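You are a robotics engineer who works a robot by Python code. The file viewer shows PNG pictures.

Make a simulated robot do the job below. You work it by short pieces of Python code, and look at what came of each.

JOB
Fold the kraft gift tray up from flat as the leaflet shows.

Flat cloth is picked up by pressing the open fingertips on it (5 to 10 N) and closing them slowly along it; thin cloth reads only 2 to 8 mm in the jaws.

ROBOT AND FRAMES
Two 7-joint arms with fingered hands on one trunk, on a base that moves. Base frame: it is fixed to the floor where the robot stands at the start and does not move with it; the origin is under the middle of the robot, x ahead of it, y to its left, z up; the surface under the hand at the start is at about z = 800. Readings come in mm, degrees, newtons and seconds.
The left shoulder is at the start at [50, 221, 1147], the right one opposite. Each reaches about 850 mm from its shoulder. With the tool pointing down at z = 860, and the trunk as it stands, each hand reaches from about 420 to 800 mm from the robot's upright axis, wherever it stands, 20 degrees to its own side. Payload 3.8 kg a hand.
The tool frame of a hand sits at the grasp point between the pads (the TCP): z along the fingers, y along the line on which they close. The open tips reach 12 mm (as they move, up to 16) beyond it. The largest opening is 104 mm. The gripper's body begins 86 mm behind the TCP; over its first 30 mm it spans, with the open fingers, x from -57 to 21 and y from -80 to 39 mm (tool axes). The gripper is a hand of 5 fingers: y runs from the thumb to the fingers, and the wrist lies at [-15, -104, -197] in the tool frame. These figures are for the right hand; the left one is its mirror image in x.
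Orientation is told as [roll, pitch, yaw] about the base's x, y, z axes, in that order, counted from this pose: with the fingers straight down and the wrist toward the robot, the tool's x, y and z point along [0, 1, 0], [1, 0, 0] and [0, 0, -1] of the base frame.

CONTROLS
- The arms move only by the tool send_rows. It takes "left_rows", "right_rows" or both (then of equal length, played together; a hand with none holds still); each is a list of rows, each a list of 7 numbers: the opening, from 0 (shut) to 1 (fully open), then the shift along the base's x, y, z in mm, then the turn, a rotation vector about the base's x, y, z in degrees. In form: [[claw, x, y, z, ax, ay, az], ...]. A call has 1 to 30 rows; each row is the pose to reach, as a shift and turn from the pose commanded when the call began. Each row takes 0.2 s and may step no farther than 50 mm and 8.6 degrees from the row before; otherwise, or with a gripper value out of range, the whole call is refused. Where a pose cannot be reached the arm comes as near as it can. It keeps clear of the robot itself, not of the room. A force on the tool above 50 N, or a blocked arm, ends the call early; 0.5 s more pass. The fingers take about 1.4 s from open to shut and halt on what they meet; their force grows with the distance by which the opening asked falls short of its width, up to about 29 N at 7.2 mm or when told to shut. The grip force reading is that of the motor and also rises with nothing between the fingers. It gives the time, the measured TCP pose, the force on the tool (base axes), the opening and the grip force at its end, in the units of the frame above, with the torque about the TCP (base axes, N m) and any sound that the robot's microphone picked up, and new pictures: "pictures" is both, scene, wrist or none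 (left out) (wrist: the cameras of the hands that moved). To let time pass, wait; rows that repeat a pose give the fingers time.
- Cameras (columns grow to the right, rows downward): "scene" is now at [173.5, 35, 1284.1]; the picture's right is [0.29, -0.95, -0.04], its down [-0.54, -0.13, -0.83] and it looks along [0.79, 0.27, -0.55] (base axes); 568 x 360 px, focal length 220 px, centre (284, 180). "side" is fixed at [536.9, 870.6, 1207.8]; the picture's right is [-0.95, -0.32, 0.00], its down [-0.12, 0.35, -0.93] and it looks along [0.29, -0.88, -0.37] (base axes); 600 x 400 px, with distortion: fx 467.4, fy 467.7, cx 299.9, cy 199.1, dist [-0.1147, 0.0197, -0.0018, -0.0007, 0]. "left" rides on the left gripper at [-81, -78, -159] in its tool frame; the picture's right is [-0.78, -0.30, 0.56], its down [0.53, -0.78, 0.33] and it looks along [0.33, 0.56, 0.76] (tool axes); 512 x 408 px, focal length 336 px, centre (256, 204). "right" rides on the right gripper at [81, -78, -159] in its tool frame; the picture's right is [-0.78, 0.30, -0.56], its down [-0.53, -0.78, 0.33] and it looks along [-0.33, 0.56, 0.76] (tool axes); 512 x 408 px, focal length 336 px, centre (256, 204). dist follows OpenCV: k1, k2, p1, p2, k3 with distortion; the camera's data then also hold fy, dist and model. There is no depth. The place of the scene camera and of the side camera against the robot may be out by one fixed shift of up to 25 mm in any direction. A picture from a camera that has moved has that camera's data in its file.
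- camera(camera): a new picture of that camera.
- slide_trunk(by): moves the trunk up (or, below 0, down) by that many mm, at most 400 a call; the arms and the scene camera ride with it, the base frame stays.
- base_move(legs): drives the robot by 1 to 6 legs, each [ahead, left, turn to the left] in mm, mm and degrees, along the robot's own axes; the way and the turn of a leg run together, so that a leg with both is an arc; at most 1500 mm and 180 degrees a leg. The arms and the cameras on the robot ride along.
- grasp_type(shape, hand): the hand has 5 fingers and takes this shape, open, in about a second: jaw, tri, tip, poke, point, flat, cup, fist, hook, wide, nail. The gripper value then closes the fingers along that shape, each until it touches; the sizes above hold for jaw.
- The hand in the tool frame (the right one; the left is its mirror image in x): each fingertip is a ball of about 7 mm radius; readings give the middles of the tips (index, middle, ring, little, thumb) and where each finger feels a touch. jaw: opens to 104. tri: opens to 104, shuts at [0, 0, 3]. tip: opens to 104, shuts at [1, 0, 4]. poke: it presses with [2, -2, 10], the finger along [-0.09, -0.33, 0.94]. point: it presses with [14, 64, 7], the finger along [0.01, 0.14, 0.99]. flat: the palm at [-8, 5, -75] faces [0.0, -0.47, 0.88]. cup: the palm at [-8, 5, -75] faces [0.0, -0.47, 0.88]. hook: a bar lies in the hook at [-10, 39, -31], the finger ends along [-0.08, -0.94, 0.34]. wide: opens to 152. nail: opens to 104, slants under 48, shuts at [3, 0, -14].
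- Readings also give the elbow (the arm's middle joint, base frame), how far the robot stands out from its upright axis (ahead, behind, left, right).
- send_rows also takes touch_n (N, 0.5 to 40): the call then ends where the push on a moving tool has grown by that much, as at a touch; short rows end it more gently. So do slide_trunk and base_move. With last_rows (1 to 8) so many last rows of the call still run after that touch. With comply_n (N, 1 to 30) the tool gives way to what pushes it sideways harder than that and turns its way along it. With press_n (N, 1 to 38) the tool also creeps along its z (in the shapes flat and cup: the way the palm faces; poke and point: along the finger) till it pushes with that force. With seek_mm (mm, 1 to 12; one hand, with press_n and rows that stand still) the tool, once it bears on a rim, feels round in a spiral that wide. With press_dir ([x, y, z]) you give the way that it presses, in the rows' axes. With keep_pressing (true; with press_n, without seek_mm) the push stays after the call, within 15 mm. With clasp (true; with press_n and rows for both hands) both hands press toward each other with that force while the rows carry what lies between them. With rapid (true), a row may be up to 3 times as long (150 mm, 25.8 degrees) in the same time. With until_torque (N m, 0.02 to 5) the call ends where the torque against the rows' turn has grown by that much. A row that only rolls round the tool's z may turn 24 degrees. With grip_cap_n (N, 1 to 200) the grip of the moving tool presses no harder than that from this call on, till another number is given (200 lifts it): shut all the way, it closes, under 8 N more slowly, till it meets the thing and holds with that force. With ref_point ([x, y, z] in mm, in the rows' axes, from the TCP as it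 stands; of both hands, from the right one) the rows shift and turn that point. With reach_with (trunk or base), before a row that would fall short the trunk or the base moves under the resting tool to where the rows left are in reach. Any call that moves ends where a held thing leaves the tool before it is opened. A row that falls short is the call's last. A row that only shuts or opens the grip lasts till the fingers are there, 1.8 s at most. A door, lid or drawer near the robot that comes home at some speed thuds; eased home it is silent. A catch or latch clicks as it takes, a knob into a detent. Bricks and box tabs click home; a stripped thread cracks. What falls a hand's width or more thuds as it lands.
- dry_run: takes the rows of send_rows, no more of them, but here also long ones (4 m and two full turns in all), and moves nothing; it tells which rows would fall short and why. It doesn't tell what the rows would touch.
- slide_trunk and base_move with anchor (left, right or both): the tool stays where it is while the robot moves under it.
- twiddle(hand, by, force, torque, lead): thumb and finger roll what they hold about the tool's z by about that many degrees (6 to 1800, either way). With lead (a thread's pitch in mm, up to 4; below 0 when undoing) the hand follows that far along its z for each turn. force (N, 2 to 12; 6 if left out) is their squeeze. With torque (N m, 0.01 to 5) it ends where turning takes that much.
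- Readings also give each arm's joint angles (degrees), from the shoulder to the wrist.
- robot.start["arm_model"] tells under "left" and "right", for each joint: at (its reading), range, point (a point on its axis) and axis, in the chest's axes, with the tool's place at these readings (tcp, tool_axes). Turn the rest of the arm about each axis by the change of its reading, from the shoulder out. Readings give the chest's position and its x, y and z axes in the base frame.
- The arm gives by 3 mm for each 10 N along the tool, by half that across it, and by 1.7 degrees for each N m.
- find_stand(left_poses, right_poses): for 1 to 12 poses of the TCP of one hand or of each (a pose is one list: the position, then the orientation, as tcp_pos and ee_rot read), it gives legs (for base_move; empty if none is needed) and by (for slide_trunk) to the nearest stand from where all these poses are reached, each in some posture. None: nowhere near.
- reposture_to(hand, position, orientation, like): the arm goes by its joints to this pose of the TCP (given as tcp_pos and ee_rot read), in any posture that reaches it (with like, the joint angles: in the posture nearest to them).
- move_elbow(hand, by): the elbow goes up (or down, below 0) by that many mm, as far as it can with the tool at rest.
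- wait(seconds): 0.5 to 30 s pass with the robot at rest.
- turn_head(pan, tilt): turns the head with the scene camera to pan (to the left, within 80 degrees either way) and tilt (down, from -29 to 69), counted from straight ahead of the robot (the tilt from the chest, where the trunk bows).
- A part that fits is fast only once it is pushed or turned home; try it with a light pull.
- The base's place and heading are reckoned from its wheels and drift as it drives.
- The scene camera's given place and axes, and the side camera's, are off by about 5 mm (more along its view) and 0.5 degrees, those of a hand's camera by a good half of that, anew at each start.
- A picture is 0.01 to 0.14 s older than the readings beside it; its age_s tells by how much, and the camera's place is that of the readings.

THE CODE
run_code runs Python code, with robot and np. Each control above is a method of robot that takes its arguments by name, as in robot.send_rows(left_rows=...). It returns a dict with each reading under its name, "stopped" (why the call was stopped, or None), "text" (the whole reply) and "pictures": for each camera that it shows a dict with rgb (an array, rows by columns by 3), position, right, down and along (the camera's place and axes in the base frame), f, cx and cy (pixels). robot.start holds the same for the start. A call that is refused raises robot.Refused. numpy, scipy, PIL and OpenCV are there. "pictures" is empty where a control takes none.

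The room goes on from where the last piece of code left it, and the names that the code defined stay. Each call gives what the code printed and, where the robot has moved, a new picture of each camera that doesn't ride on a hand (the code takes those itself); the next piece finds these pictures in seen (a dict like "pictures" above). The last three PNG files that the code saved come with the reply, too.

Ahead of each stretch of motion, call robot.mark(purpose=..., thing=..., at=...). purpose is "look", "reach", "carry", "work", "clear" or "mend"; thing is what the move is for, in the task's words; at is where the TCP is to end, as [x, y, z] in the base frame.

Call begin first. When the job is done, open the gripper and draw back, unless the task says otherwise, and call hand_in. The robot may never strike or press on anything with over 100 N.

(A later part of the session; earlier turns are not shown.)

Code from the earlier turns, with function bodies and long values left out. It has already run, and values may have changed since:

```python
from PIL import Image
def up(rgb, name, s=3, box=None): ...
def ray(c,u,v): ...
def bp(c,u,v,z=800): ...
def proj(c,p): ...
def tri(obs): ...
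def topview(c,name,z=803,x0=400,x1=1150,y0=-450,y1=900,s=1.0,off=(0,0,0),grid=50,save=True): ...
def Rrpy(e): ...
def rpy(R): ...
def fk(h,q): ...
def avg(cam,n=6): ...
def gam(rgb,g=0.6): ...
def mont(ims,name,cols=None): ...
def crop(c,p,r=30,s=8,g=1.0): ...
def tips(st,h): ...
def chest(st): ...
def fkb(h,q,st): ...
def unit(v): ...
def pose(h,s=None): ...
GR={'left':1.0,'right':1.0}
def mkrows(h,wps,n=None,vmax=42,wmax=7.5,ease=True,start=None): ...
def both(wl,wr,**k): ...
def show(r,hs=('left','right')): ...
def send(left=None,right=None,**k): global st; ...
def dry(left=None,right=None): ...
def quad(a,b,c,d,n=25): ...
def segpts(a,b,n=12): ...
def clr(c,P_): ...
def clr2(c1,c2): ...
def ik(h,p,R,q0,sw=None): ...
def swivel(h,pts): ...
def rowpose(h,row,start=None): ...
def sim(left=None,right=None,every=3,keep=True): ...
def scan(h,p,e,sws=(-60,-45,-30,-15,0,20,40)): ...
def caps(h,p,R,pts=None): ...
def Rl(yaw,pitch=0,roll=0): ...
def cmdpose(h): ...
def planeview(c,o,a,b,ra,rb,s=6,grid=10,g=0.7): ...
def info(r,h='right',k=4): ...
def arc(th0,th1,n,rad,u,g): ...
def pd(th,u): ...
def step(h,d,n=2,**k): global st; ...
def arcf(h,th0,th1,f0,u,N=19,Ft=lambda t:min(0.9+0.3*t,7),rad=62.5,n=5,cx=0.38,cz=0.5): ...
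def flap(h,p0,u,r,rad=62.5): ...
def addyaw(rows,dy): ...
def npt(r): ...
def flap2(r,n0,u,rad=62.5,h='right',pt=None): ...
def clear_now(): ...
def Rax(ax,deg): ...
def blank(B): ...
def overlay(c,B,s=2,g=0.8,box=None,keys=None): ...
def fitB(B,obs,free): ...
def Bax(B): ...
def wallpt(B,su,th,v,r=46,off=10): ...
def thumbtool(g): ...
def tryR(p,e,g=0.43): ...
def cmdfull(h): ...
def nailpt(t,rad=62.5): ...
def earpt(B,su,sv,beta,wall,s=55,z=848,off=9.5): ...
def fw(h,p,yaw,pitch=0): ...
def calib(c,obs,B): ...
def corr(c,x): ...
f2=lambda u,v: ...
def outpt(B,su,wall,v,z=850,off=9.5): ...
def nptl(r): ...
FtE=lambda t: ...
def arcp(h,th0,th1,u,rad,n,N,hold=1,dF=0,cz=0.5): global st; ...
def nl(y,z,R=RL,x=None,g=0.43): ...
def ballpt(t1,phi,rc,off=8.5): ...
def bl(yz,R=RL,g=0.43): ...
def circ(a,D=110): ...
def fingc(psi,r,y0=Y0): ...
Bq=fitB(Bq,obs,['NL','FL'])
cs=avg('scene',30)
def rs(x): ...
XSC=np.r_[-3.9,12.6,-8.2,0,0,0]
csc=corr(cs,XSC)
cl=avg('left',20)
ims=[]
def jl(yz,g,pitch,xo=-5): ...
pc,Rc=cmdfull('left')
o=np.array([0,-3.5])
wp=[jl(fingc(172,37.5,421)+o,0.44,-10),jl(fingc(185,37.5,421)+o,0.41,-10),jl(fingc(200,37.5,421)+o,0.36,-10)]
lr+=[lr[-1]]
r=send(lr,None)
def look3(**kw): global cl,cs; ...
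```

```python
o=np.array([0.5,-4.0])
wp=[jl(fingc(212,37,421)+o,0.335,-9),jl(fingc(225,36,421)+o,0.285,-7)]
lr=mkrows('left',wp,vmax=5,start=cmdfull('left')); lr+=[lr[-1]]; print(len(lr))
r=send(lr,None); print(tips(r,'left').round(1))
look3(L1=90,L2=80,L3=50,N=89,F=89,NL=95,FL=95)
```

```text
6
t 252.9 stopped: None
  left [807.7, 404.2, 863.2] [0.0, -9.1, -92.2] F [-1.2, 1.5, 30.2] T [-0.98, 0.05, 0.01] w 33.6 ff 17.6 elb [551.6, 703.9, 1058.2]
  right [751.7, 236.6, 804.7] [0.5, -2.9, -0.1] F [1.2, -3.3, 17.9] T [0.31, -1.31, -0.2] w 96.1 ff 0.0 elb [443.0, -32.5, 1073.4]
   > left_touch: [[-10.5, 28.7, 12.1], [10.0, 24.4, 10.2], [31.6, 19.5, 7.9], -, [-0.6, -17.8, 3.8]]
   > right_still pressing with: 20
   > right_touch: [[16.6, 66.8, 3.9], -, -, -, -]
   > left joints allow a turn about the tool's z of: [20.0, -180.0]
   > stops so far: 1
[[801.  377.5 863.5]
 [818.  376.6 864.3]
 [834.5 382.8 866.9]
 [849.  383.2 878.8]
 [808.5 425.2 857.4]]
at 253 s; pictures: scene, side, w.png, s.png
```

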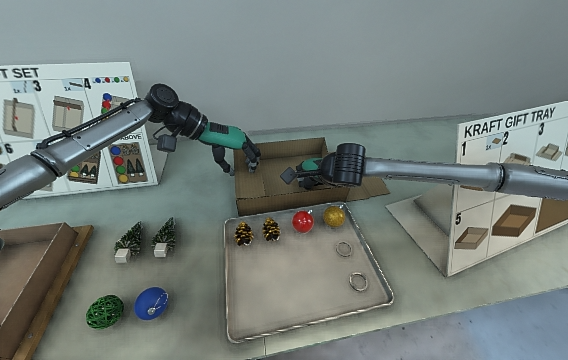

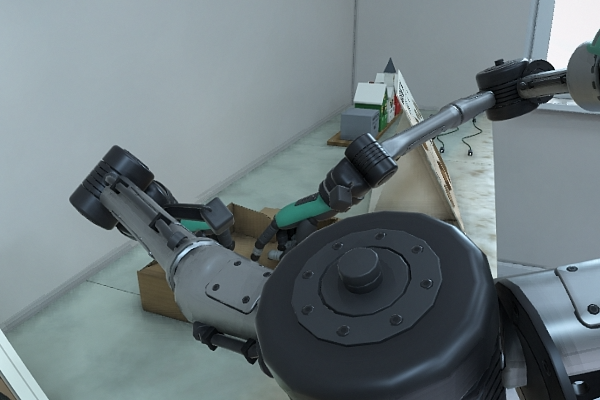

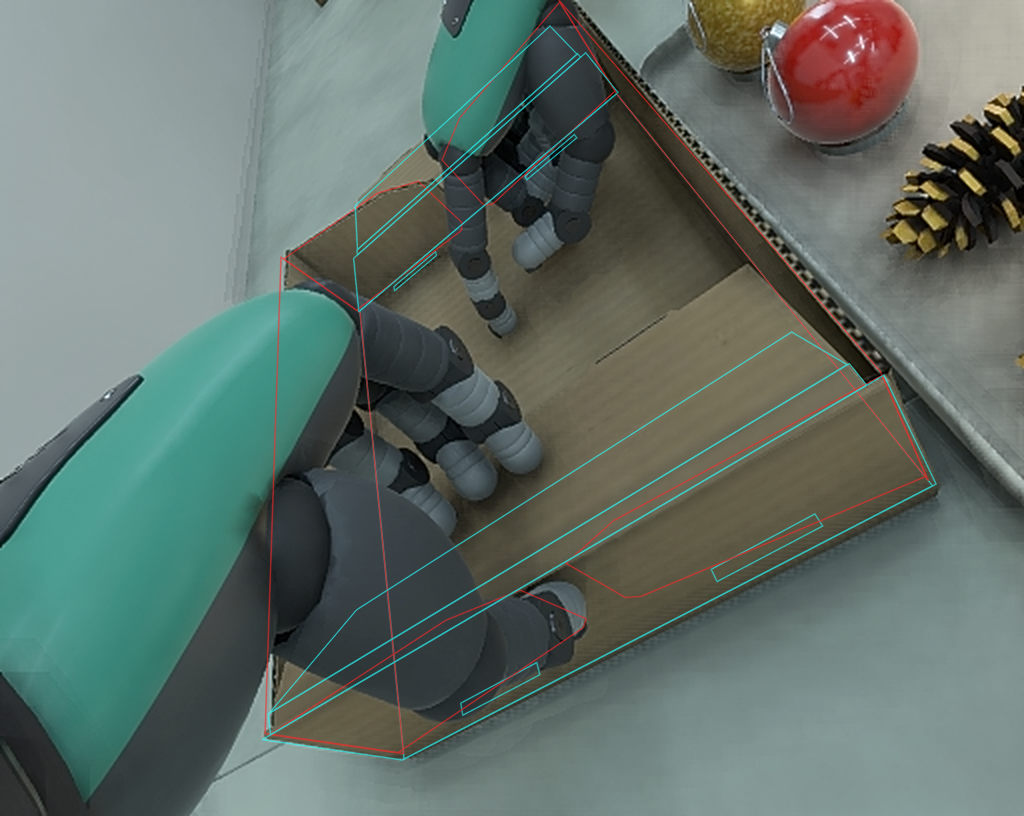

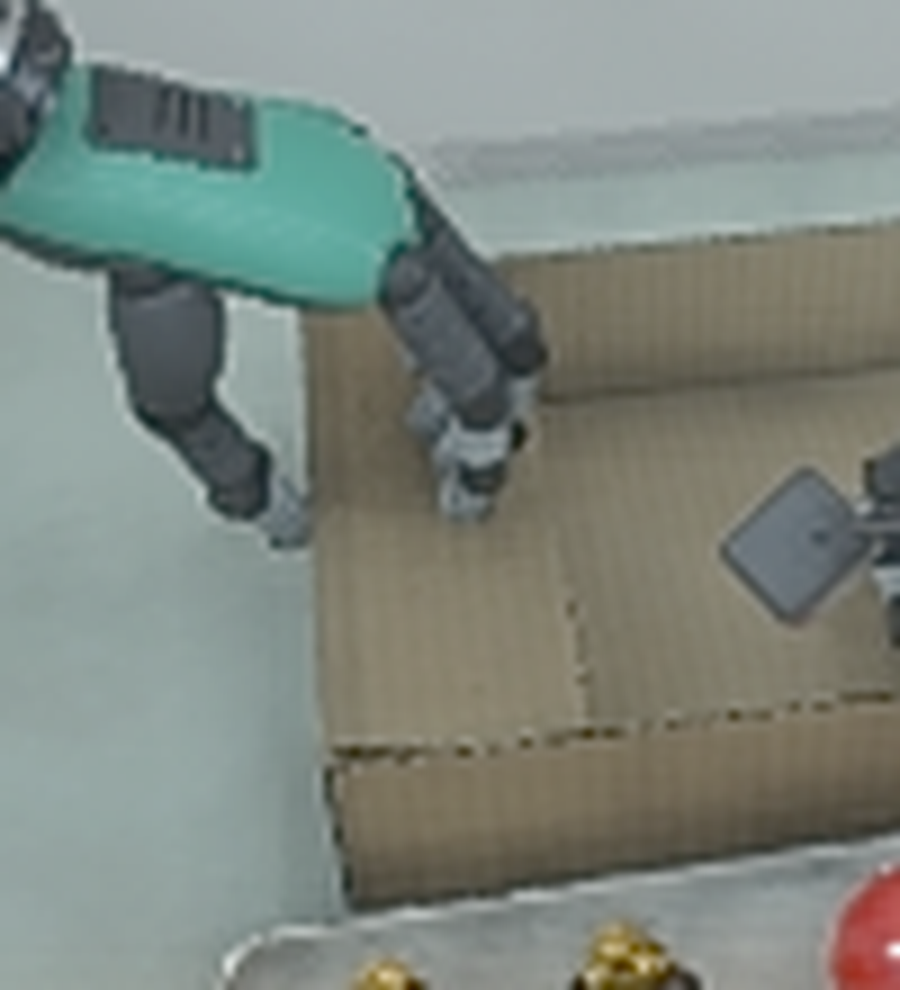

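```python
robot.mark(purpose='mend',thing='left ears of the gift tray (caught under the inner wall)',at=[808,428,900])
pc,Rc=cmdfull('left'); print(pc-pose('left')[0])
wp=[jl(fingc(190,37.5,421)+[0,-3],0.40,-9),jl(fingc(165,37.5,423)+[0,-1],0.45,-10),jl(fingc(136,37.5,425),0.45,-10)]
lr=mkrows('left',wp,vmax=9,start=(pc,Rc)); lr+=[lr[-1]]; print(len(lr))
r=send(lr,None); print(tips(r,'left').round(1))
look3(L1=86,L2=40,L3=10,N=76,F=77,NL=92,FL=92)
```

```text
[ -0.    2.4 -19. ]
11
t 255.7 stopped: None
  left [807.7, 433.5, 902.6] [0.1, -8.1, -91.4] F [-0.4, 0.7, 0.7] T [-0.04, 0.05, 0.0] w 46.9 ff 0.1 elb [545.6, 731.2, 1068.8]
  right [751.8, 236.9, 803.6] [0.7, -3.1, -0.1] F [-0.1, -1.3, 19.1] T [0.29, -1.32, -0.09] w 96.1 ff 0.1 elb [441.1, -33.7, 1076.1]
   > left_touch: [[-9.9, 32.1, 11.4], -, -, -, -]
   > right_still pressing with: 20
   > right_touch: [[14.6, 67.0, 4.6], -, -, -, -]
   > left joints allow a turn about the tool's z of: [30.0, -190.0]
   > stops so far: 1
[[801.1 403.7 902.7]
 [818.1 402.2 903.2]
 [834.9 402.2 907. ]
 [849.3 402.5 919.3]
 [808.7 464.3 894.7]]
at 256 s; pictures: scene, side, w.png, s.png
```

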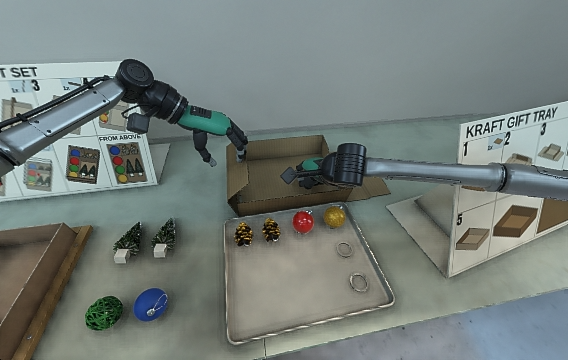

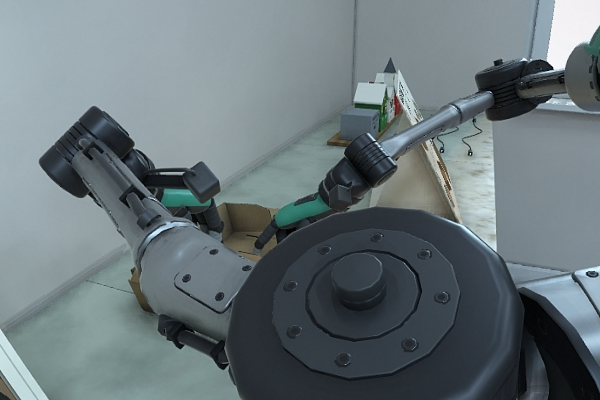

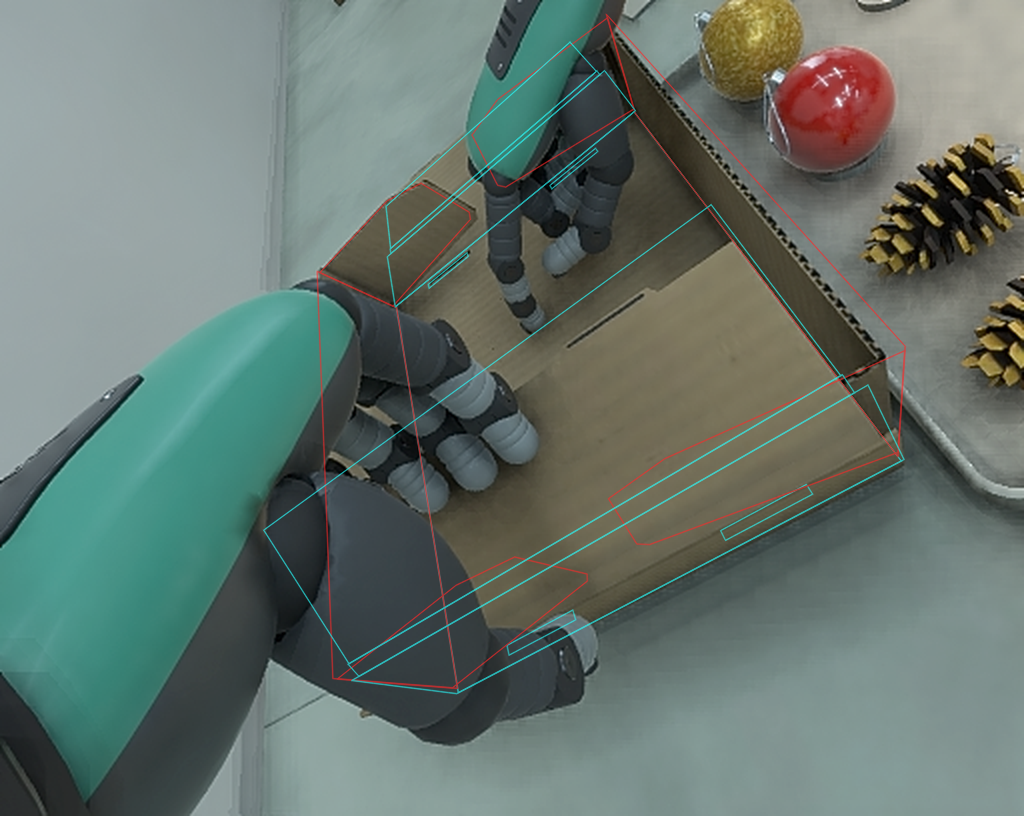

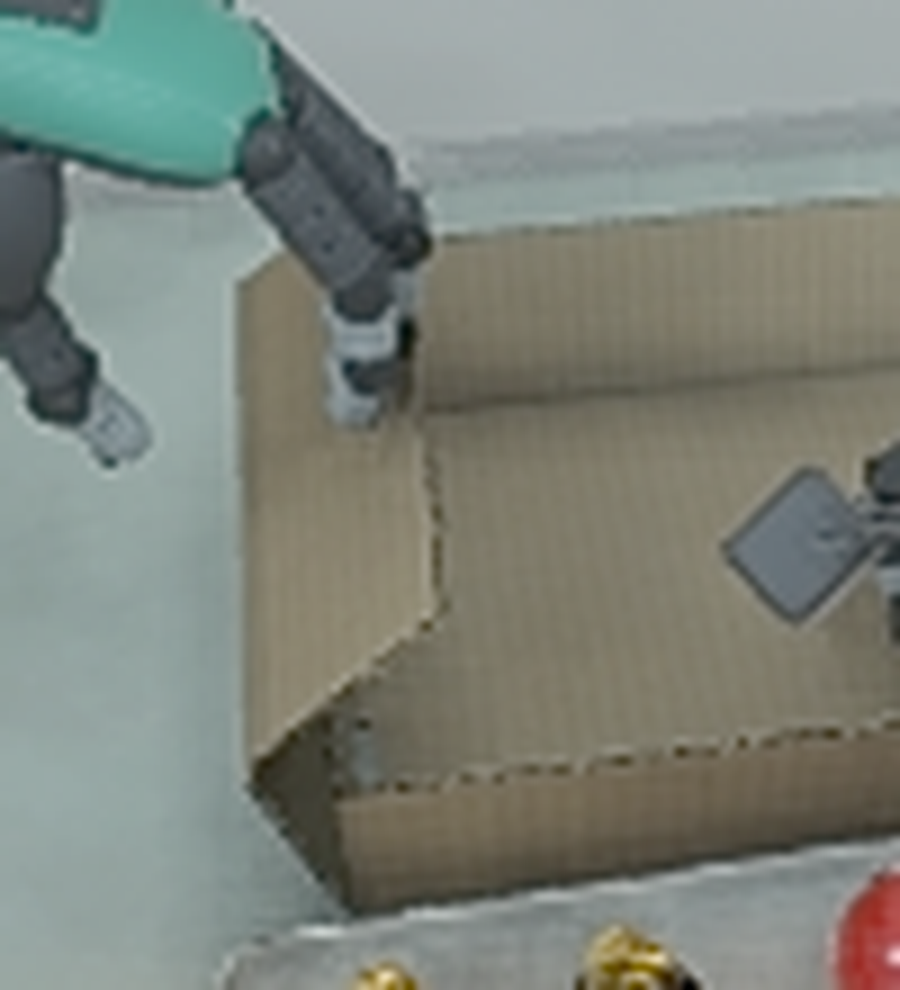

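```python
obs=[(cl,'L3',3,733/2,242/2),(cl,'L3',(2,3),540/2,375/2),(cl,'L1',3,897/2,433/2),(cl,'L1',2,362/2,714/2),(cl,'N',2,886/2,357/2),(cl,'F',3,320/2,268/2),(cl,'NL',(4,5),850/2,377/2)]
Bq=fitB(Bq,obs,['L3','L1','L2','N','F','NL'])
Image.fromarray(overlay(cl,Bq,2)).save('w.png')
print(blank(Bq)['L3'].round(1),blank(Bq)['L1'].round(1))
csc=corr(cs,XSC); Image.fromarray(overlay(csc,Bq,10,g=0.6,box=(215,125,345,225))).save('s.png')
```

```text
{'x': 809.5, 'y': 279.8, 'yaw': -1.55, 'N': 81.2, 'F': 80.1, 'FR': 97, 'FL': 92, 'NR': 97, 'NL': 92.6, 'L1': 73.8, 'L2': 71.8, 'L3': -0.0} res [ 0.9 -0.8 -0.5  0.3 -4.8 -1.7  1.3 -0.3 -0.8 -0.2 -0.1  0. ]
[[713.7 435.3 866.2]
 [913.6 429.9 866.2]
 [909.7 380.1 900.3]
 [714.8 385.3 900.3]] [[708.8 423.1 801.5]
 [917.8 417.4 801.5]
 [918.2 435.1 862.5]
 [709.3 440.8 862.5]]
at 256 s; pictures: w.png, s.png
```

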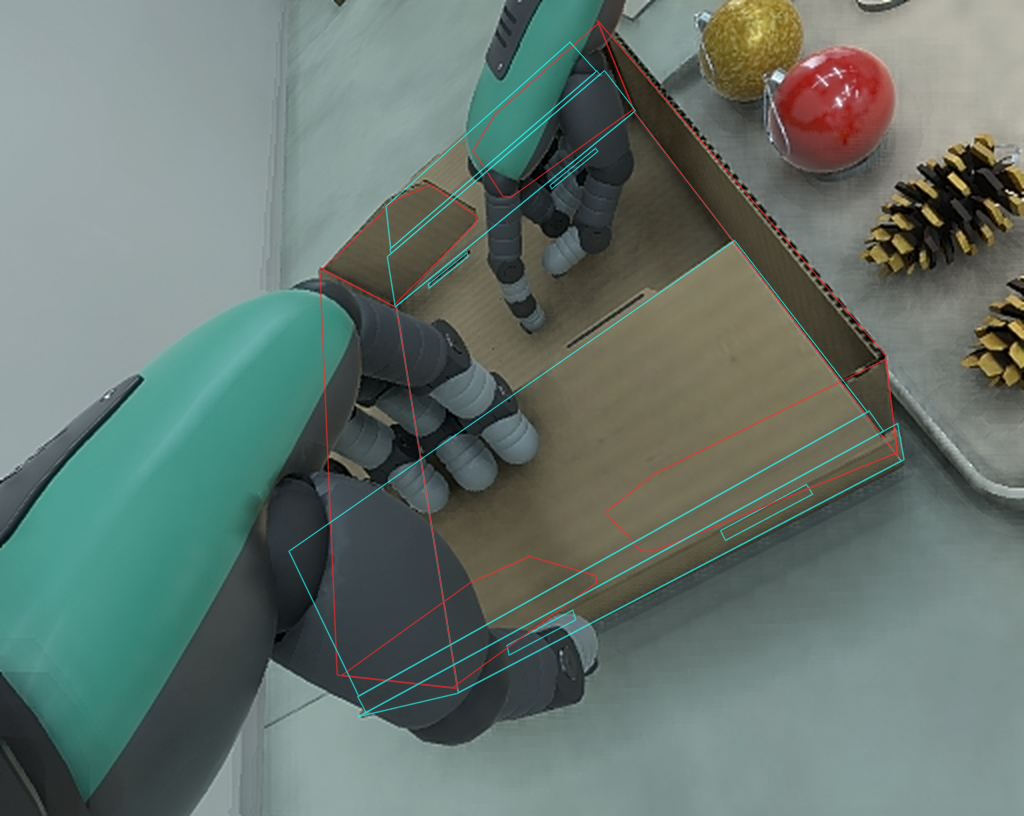

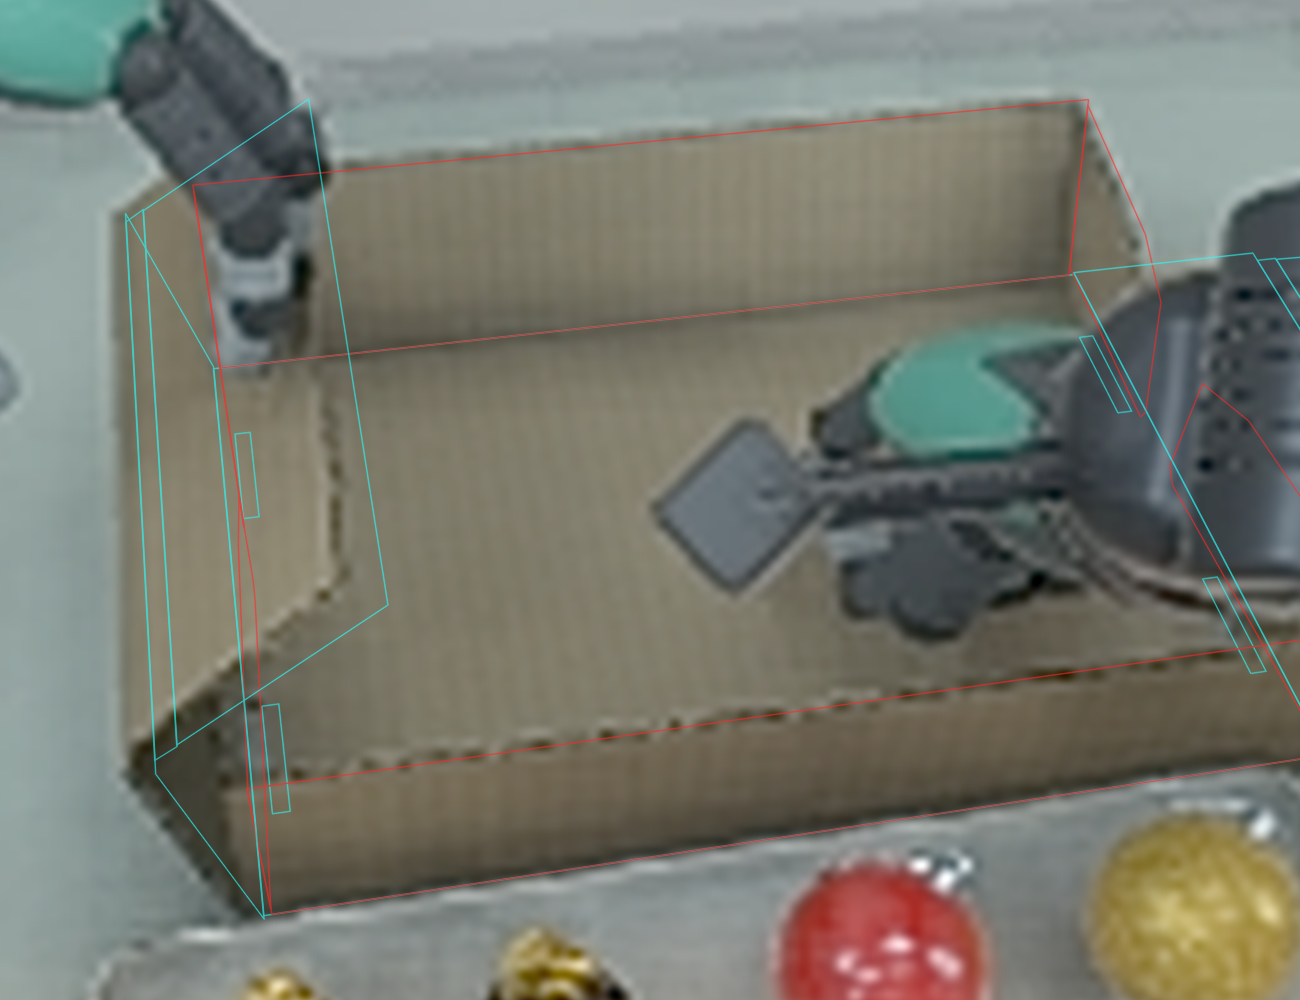

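```python
robot.mark(purpose='work',thing='roll the left inner wall of the gift tray over the ears',at=[808,418,838])
wp=[jl(fingc(160,48,432)+[0,-2],0.47,-10),jl(fingc(175,48,427.5)+[0,-2],0.47,-10),jl(fingc(190,48,426)+[0,-3],0.47,-10),jl(fingc(204,48,425)+[0,-3],0.45,-10)]
lr=mkrows('left',wp,vmax=8,start=cmdpose('left')); lr+=[lr[-1]]; print(len(lr))
r=send(lr,None,touch_n=13); print(tips(r,'left').round(1))
look3(L1=86,L2=75,L3=43,N=86,F=86,NL=95,FL=95)
```

```text
11
t 258.7 stopped: None
  left [808.3, 402.1, 854.4] [0.1, -10.3, -91.5] F [-0.4, 0.3, 4.5] T [-0.16, -0.04, 0.0] w 47.2 ff 0.0 elb [545.8, 705.1, 1050.7]
  right [751.3, 237.1, 803.7] [0.7, -3.1, 0.0] F [-0.7, -1.5, 19.8] T [0.27, -1.33, -0.09] w 0.0 ff 0.2 elb [441.1, -33.7, 1076.1]
   > left_touch: [-, [11.9, 28.7, 11.5], -, -, -]
   > right_still pressing with: 20
   > right_touch: [[14.8, 66.1, 4.4], -, -, -, -]
   > left joints allow a turn about the tool's z of: [20.0, -180.0]
   > stops so far: 1
[[801.6 372.3 855.7]
 [818.8 371.9 855.1]
 [835.5 371.  860. ]
 [851.  369.9 872.3]
 [809.3 432.5 845.3]]
at 259 s; pictures: scene, side, w.png, s.png
```

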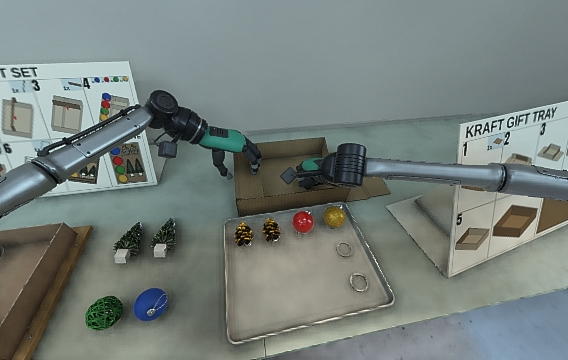

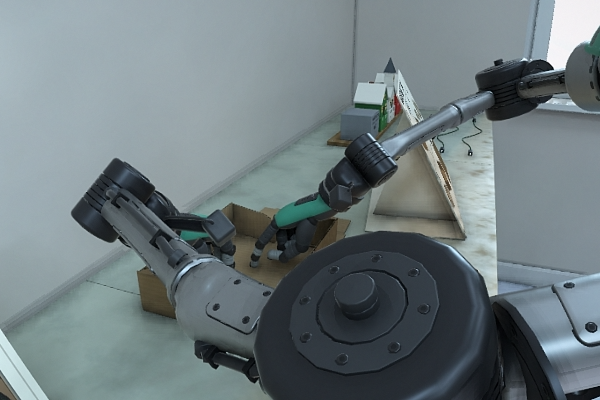

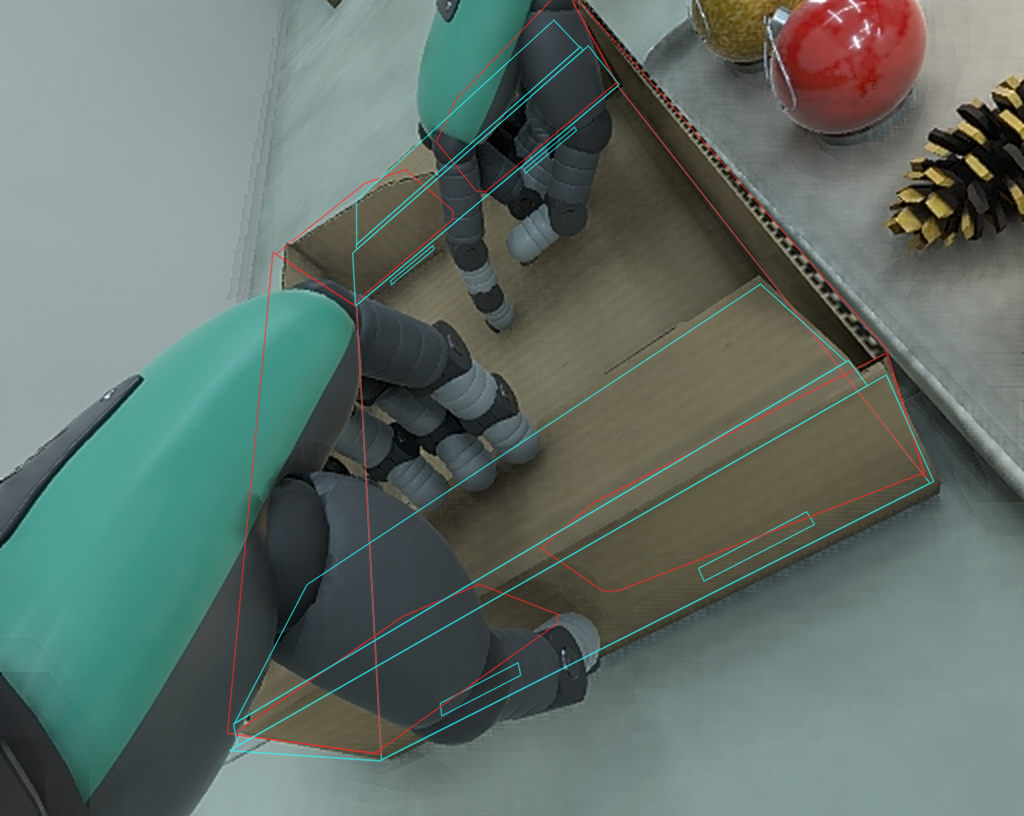

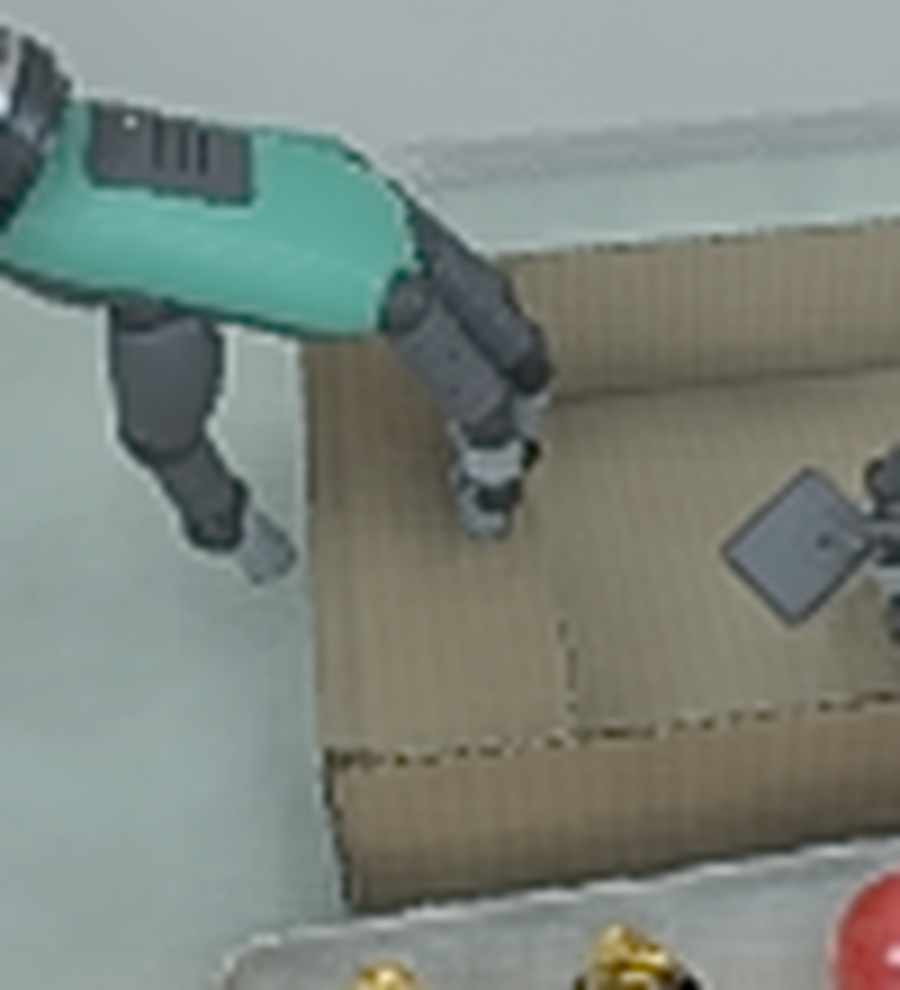

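```python
def rollpt(psi,r,y0,pitch,dz=-2,yt=428.7,dg=0):
    f=fingc(psi,r,y0); d=(yt-f[0])/np.cos(np.radians(pitch)); return jl(f+[0,dz],(d-15)/104+dg,pitch)
wp=[rollpt(220,45,422.5,-8,dg=0.01),rollpt(240,39,421.5,-5)]
print([(w[0].round(),round(w[2],2)) for w in wp])
lr=mkrows('left',wp,vmax=5,start=cmdfull('left')); lr+=[lr[-1]]; print(len(lr))
r=send(lr,None,touch_n=14); print(tips(r,'left').round(1))
look3(L1=90,L2=85,L3=65,N=89,F=89,NL=95,FL=95)
```

```text
[(array([808., 403., 843.]), np.float64(0.37)), (array([808., 409., 837.]), np.float64(0.24))]
7
t 260.3 stopped: stopped in row 5 (left hand): the force on the tool changed by as much as was asked; the commanded pose now lies on the row's line, as far along as the tool got
  left [808.8, 402.3, 853.7] [0.4, -9.4, -91.8] F [-0.5, 0.9, 3.9] T [-0.08, 0.0, 0.01] w 40.5 ff 4.6 elb [547.2, 705.0, 1051.7]
  right [751.7, 236.9, 803.6] [0.7, -3.1, -0.1] F [-1.2, -1.4, 20.8] T [0.34, -1.36, -0.1] w 95.9 ff 0.0 elb [440.6, -35.1, 1075.8]
   > left_touch: [[-7.9, 25.3, 10.2], [11.4, 27.5, 10.3], -, -, [-1.4, -21.4, 4.4]]
   > right_still pressing with: 20
   > right_touch: [[14.9, 65.4, 5.0], -, -, -, -]
   > left joints allow a turn about the tool's z of: [20.0, -180.0]
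   > stops so far: 1
   > stopped in row 5 (left hand): the force on the tool changed by as much as was asked; the commanded pose now lies on the row's line, as far along as the tool got
[[802.  375.6 853.6]
 [818.5 373.1 855.3]
 [836.  378.  857.7]
 [851.2 377.6 869.7]
 [809.2 427.7 846.1]]
at 260 s; pictures: scene, side, w.png, s.png
```

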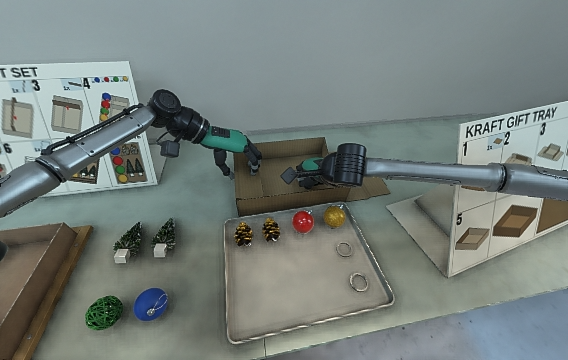

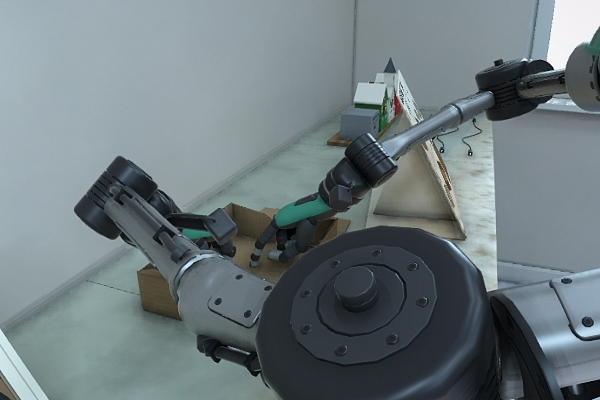

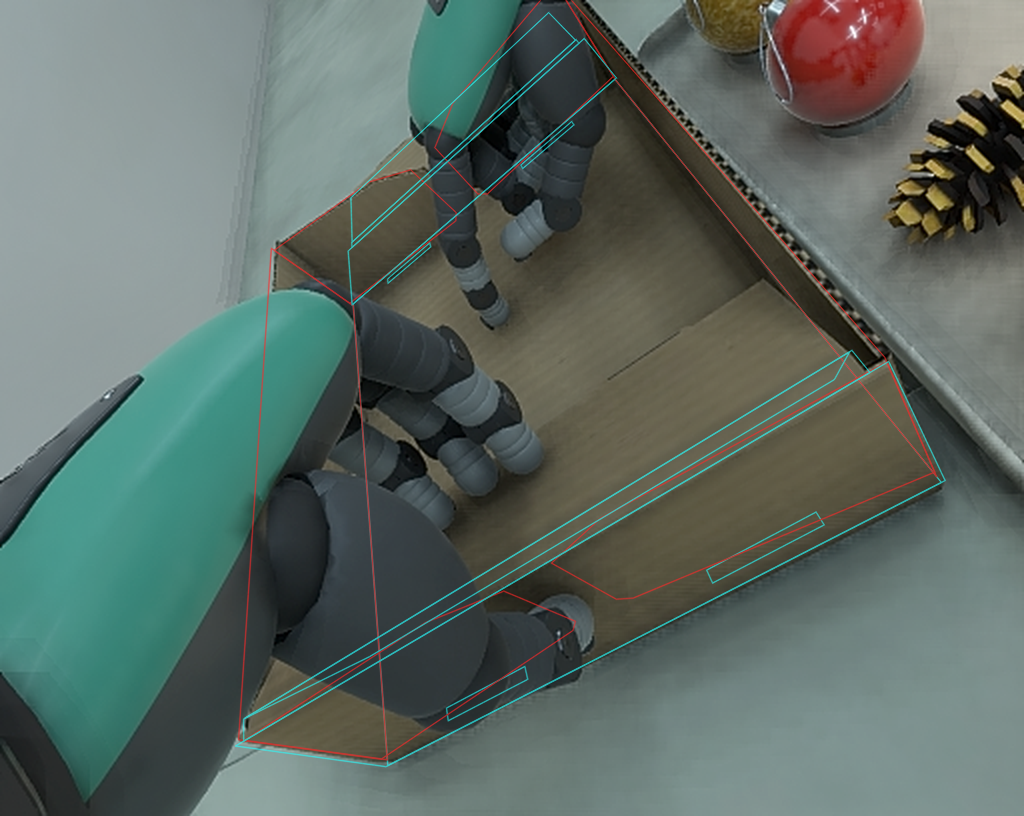

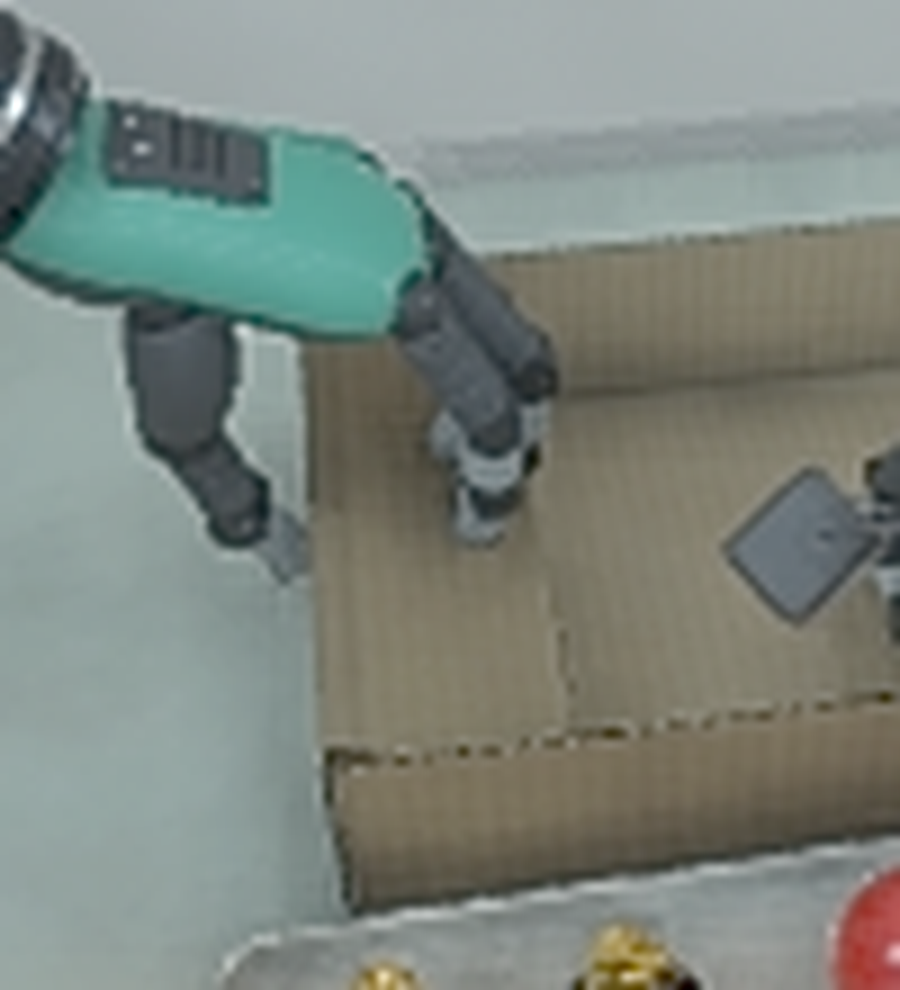

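```python
robot.mark(purpose='mend',thing='left ears of the gift tray (caught under the inner wall)',at=[808,405,842])
GR['left']=0.39
pc,Rc=cmdfull('left'); print(pc-pose('left')[0])
lr=mkrows('left',[jl(fingc(200,42,422)+[0,-1],0.405,-10),jl(fingc(186,42,422)+[0,-1],0.41,-10)],vmax=7,start=(pc,Rc))
r=robot.send_rows(left_rows=lr); st=r; GR['left']=0.41; print(r['left_force'],tips(r,'left')[[0,1,4]].round(1))
cl=avg('left'); Bq.update(L1=89,L2=75,L3=22,N=85,F=85); Image.fromarray(overlay(cl,Bq,2)).save('w0.png')
wp=[jl(fingc(200,42,422)+[0,-2],0.40,-10),jl(fingc(212,42,422)+[0,-2.5],0.385,-9),rollpt(226,41,422,-7,dg=0.01)]
lr=mkrows('left',wp,vmax=6,start=cmdfull('left')); lr+=[lr[-1]]
r=send(lr,None,touch_n=12); print(tips(r,'left').round(1))
look3(L1=89,L2=85,L3=50,N=89,F=89)
```

```text
[-0.5 -0.4 -1.3]
[0.6, 0.8, 0.9] [[800.  373.6 871.6]
 [815.7 371.9 871.1]
 [808.3 429.2 862.2]]
t 263.9 stopped: None
  left [809.1, 404.3, 846.7] [0.7, -7.6, -92.0] F [-1.1, 0.1, 4.6] T [-0.11, 0.02, -0.05] w 38.3 ff 4.8 elb [548.3, 700.0, 1049.8]
  right [751.5, 235.4, 803.4] [0.7, -3.3, 0.1] F [-1.9, -1.7, 21.1] T [0.3, -1.39, -0.03] w 0.0 ff 0.1 elb [440.5, -33.0, 1074.9]
   > left_touch: [[-5.7, 22.2, 6.0], [10.8, 27.0, 11.1], -, -, [0.5, -17.4, 2.7]]
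   > right_still pressing with: 20
   > right_touch: [[15.0, 66.3, 5.2], -, -, -, -]
   > left joints allow a turn about the tool's z of: [20.0, -180.0]
   > stops so far: 1
[[802.  379.3 846.7]
 [819.  376.2 847.1]
 [836.9 380.  849.7]
 [850.8 378.  862.4]
 [809.6 426.  840.4]]
at 264 s; pictures: scene, side, w0.png, w.png, s.png
```

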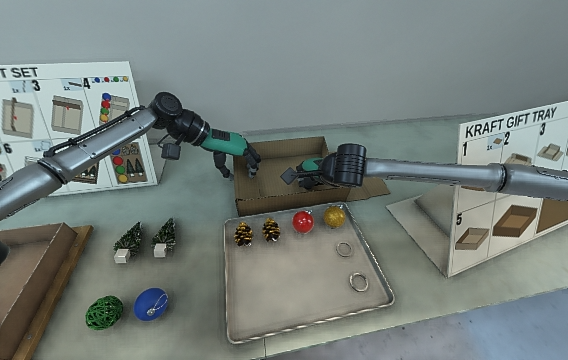

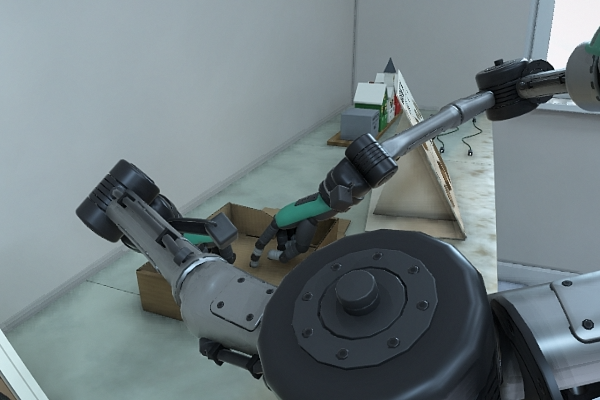

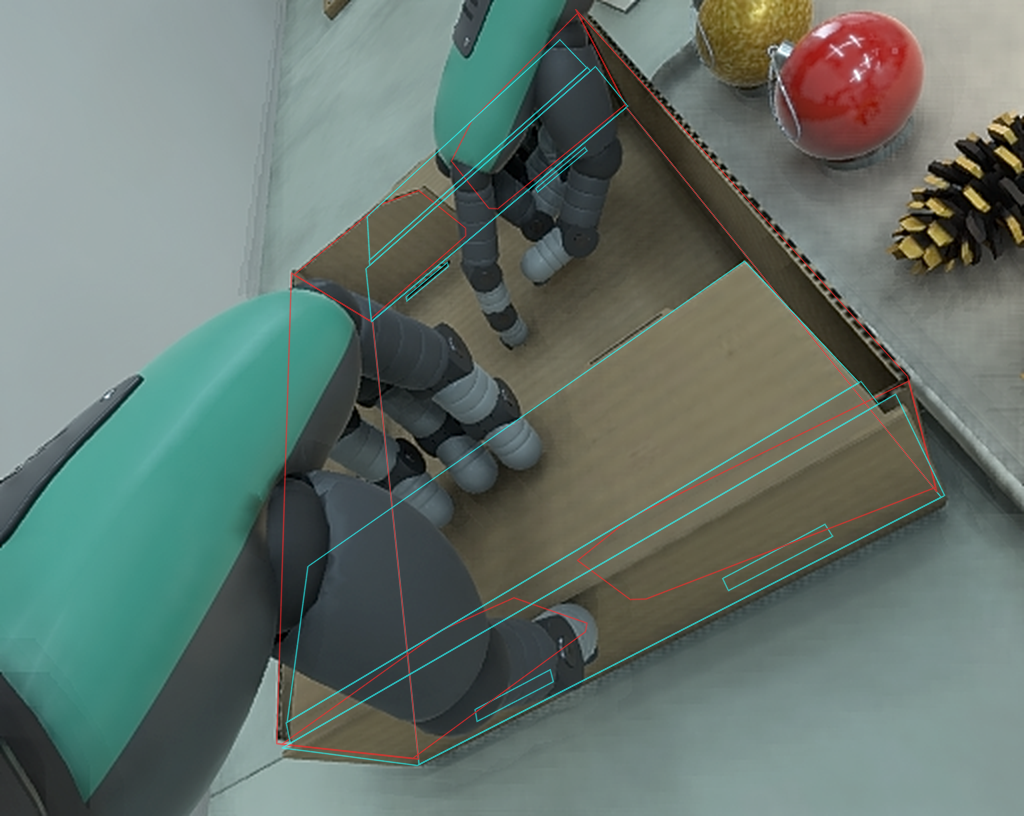

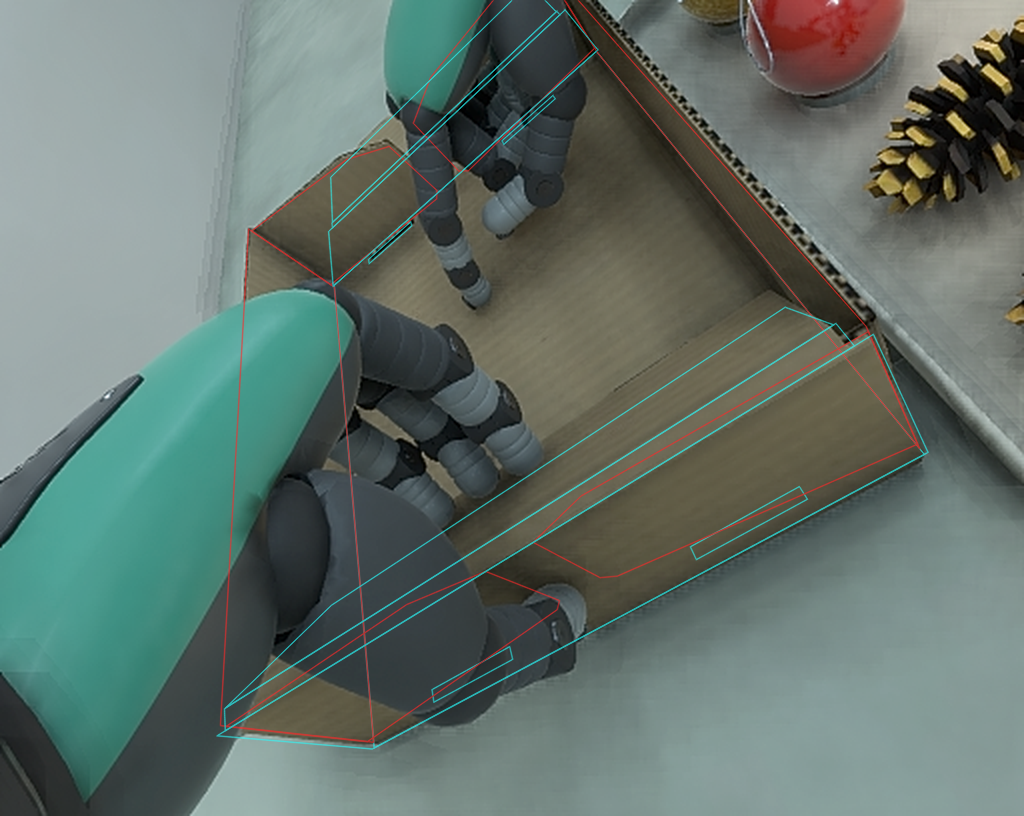

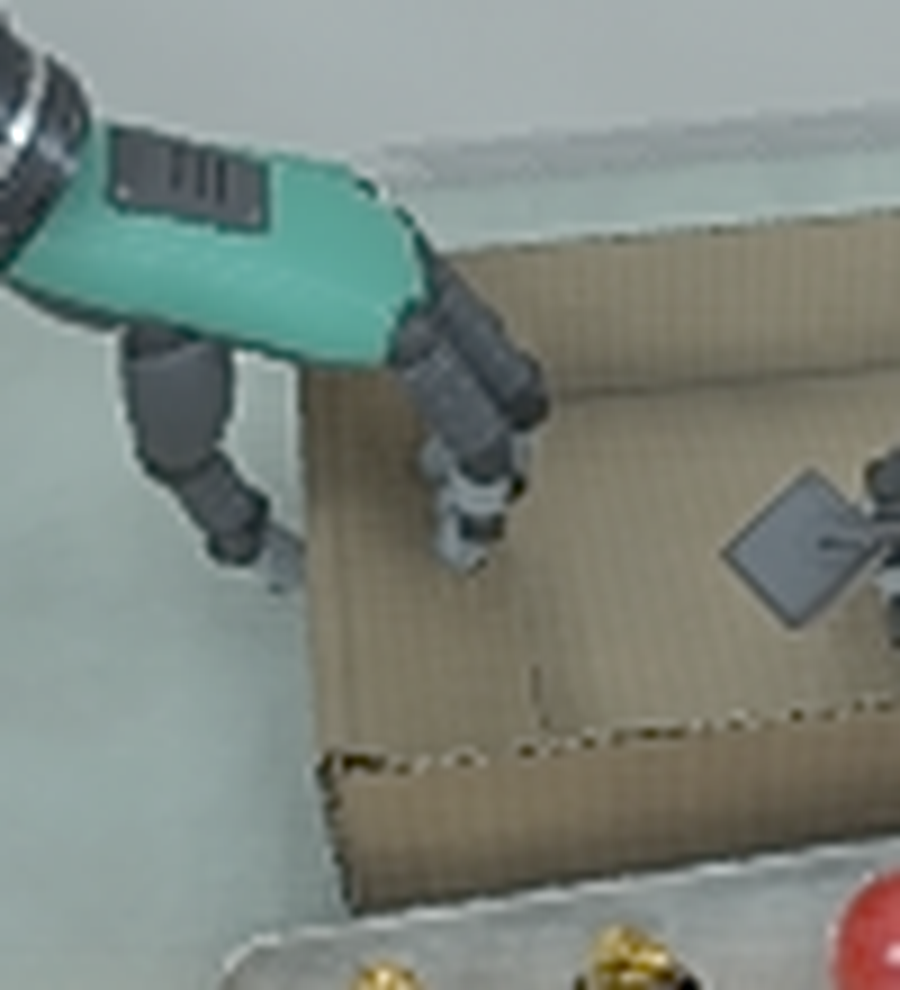

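```python
wp=[rollpt(240,39,421,-5,yt=427.5),rollpt(255,36,420.5,-2,yt=427.5)]
print([(w[0].round(),round(w[2],2)) for w in wp])
lr=mkrows('left',wp,vmax=4,start=cmdfull('left')); lr+=[lr[-1]]; print(len(lr))
r=send(lr,None,touch_n=14); print(tips(r,'left').round(1))
look3(L1=90,L2=88,L3=77,N=86,F=86)
cr=avg('right'); Image.fromarray(overlay(cr,Bq,2)).save('r.png')
```

```text
[(array([808., 408., 837.]), np.float64(0.23)), (array([808., 412., 834.]), np.float64(0.15))]
6
t 265.6 stopped: stopped in row 6 (left hand): the held thing left the tool; the commanded pose is now the measured one
  left [807.9, 407.8, 837.6] [0.2, -2.9, -91.7] F [-0.2, -2.3, 2.2] T [-0.06, -0.02, -0.03] w 34.0 ff 4.9 elb [549.2, 698.2, 1053.1]
  right [751.8, 235.4, 803.5] [0.8, -3.3, 0.1] F [-1.9, -1.2, 21.1] T [0.32, -1.41, -0.08] w 0.0 ff 0.1 elb [440.5, -33.0, 1074.9]
   > left_touch: [[-5.9, 20.3, 7.8], [11.2, 19.8, 7.4], [27.7, 18.0, 4.0], -, [-0.2, -12.8, 2.0]]
   > right_still pressing with: 20
   > right_touch: [[14.4, 67.1, 4.8], -, -, -, -]
   > left joints allow a turn about the tool's z of: [20.0, -180.0]
   > stops so far: 1
   > stopped in row 6 (left hand): the held thing left the tool; the commanded pose is now the measured one
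[[801.7 384.7 834.8]
 [818.  381.  835.2]
 [835.3 384.2 838.8]
 [850.1 385.6 850.3]
 [808.4 427.3 834.5]]
at 266 s; pictures: scene, side, w.png, s.png, r.png
```

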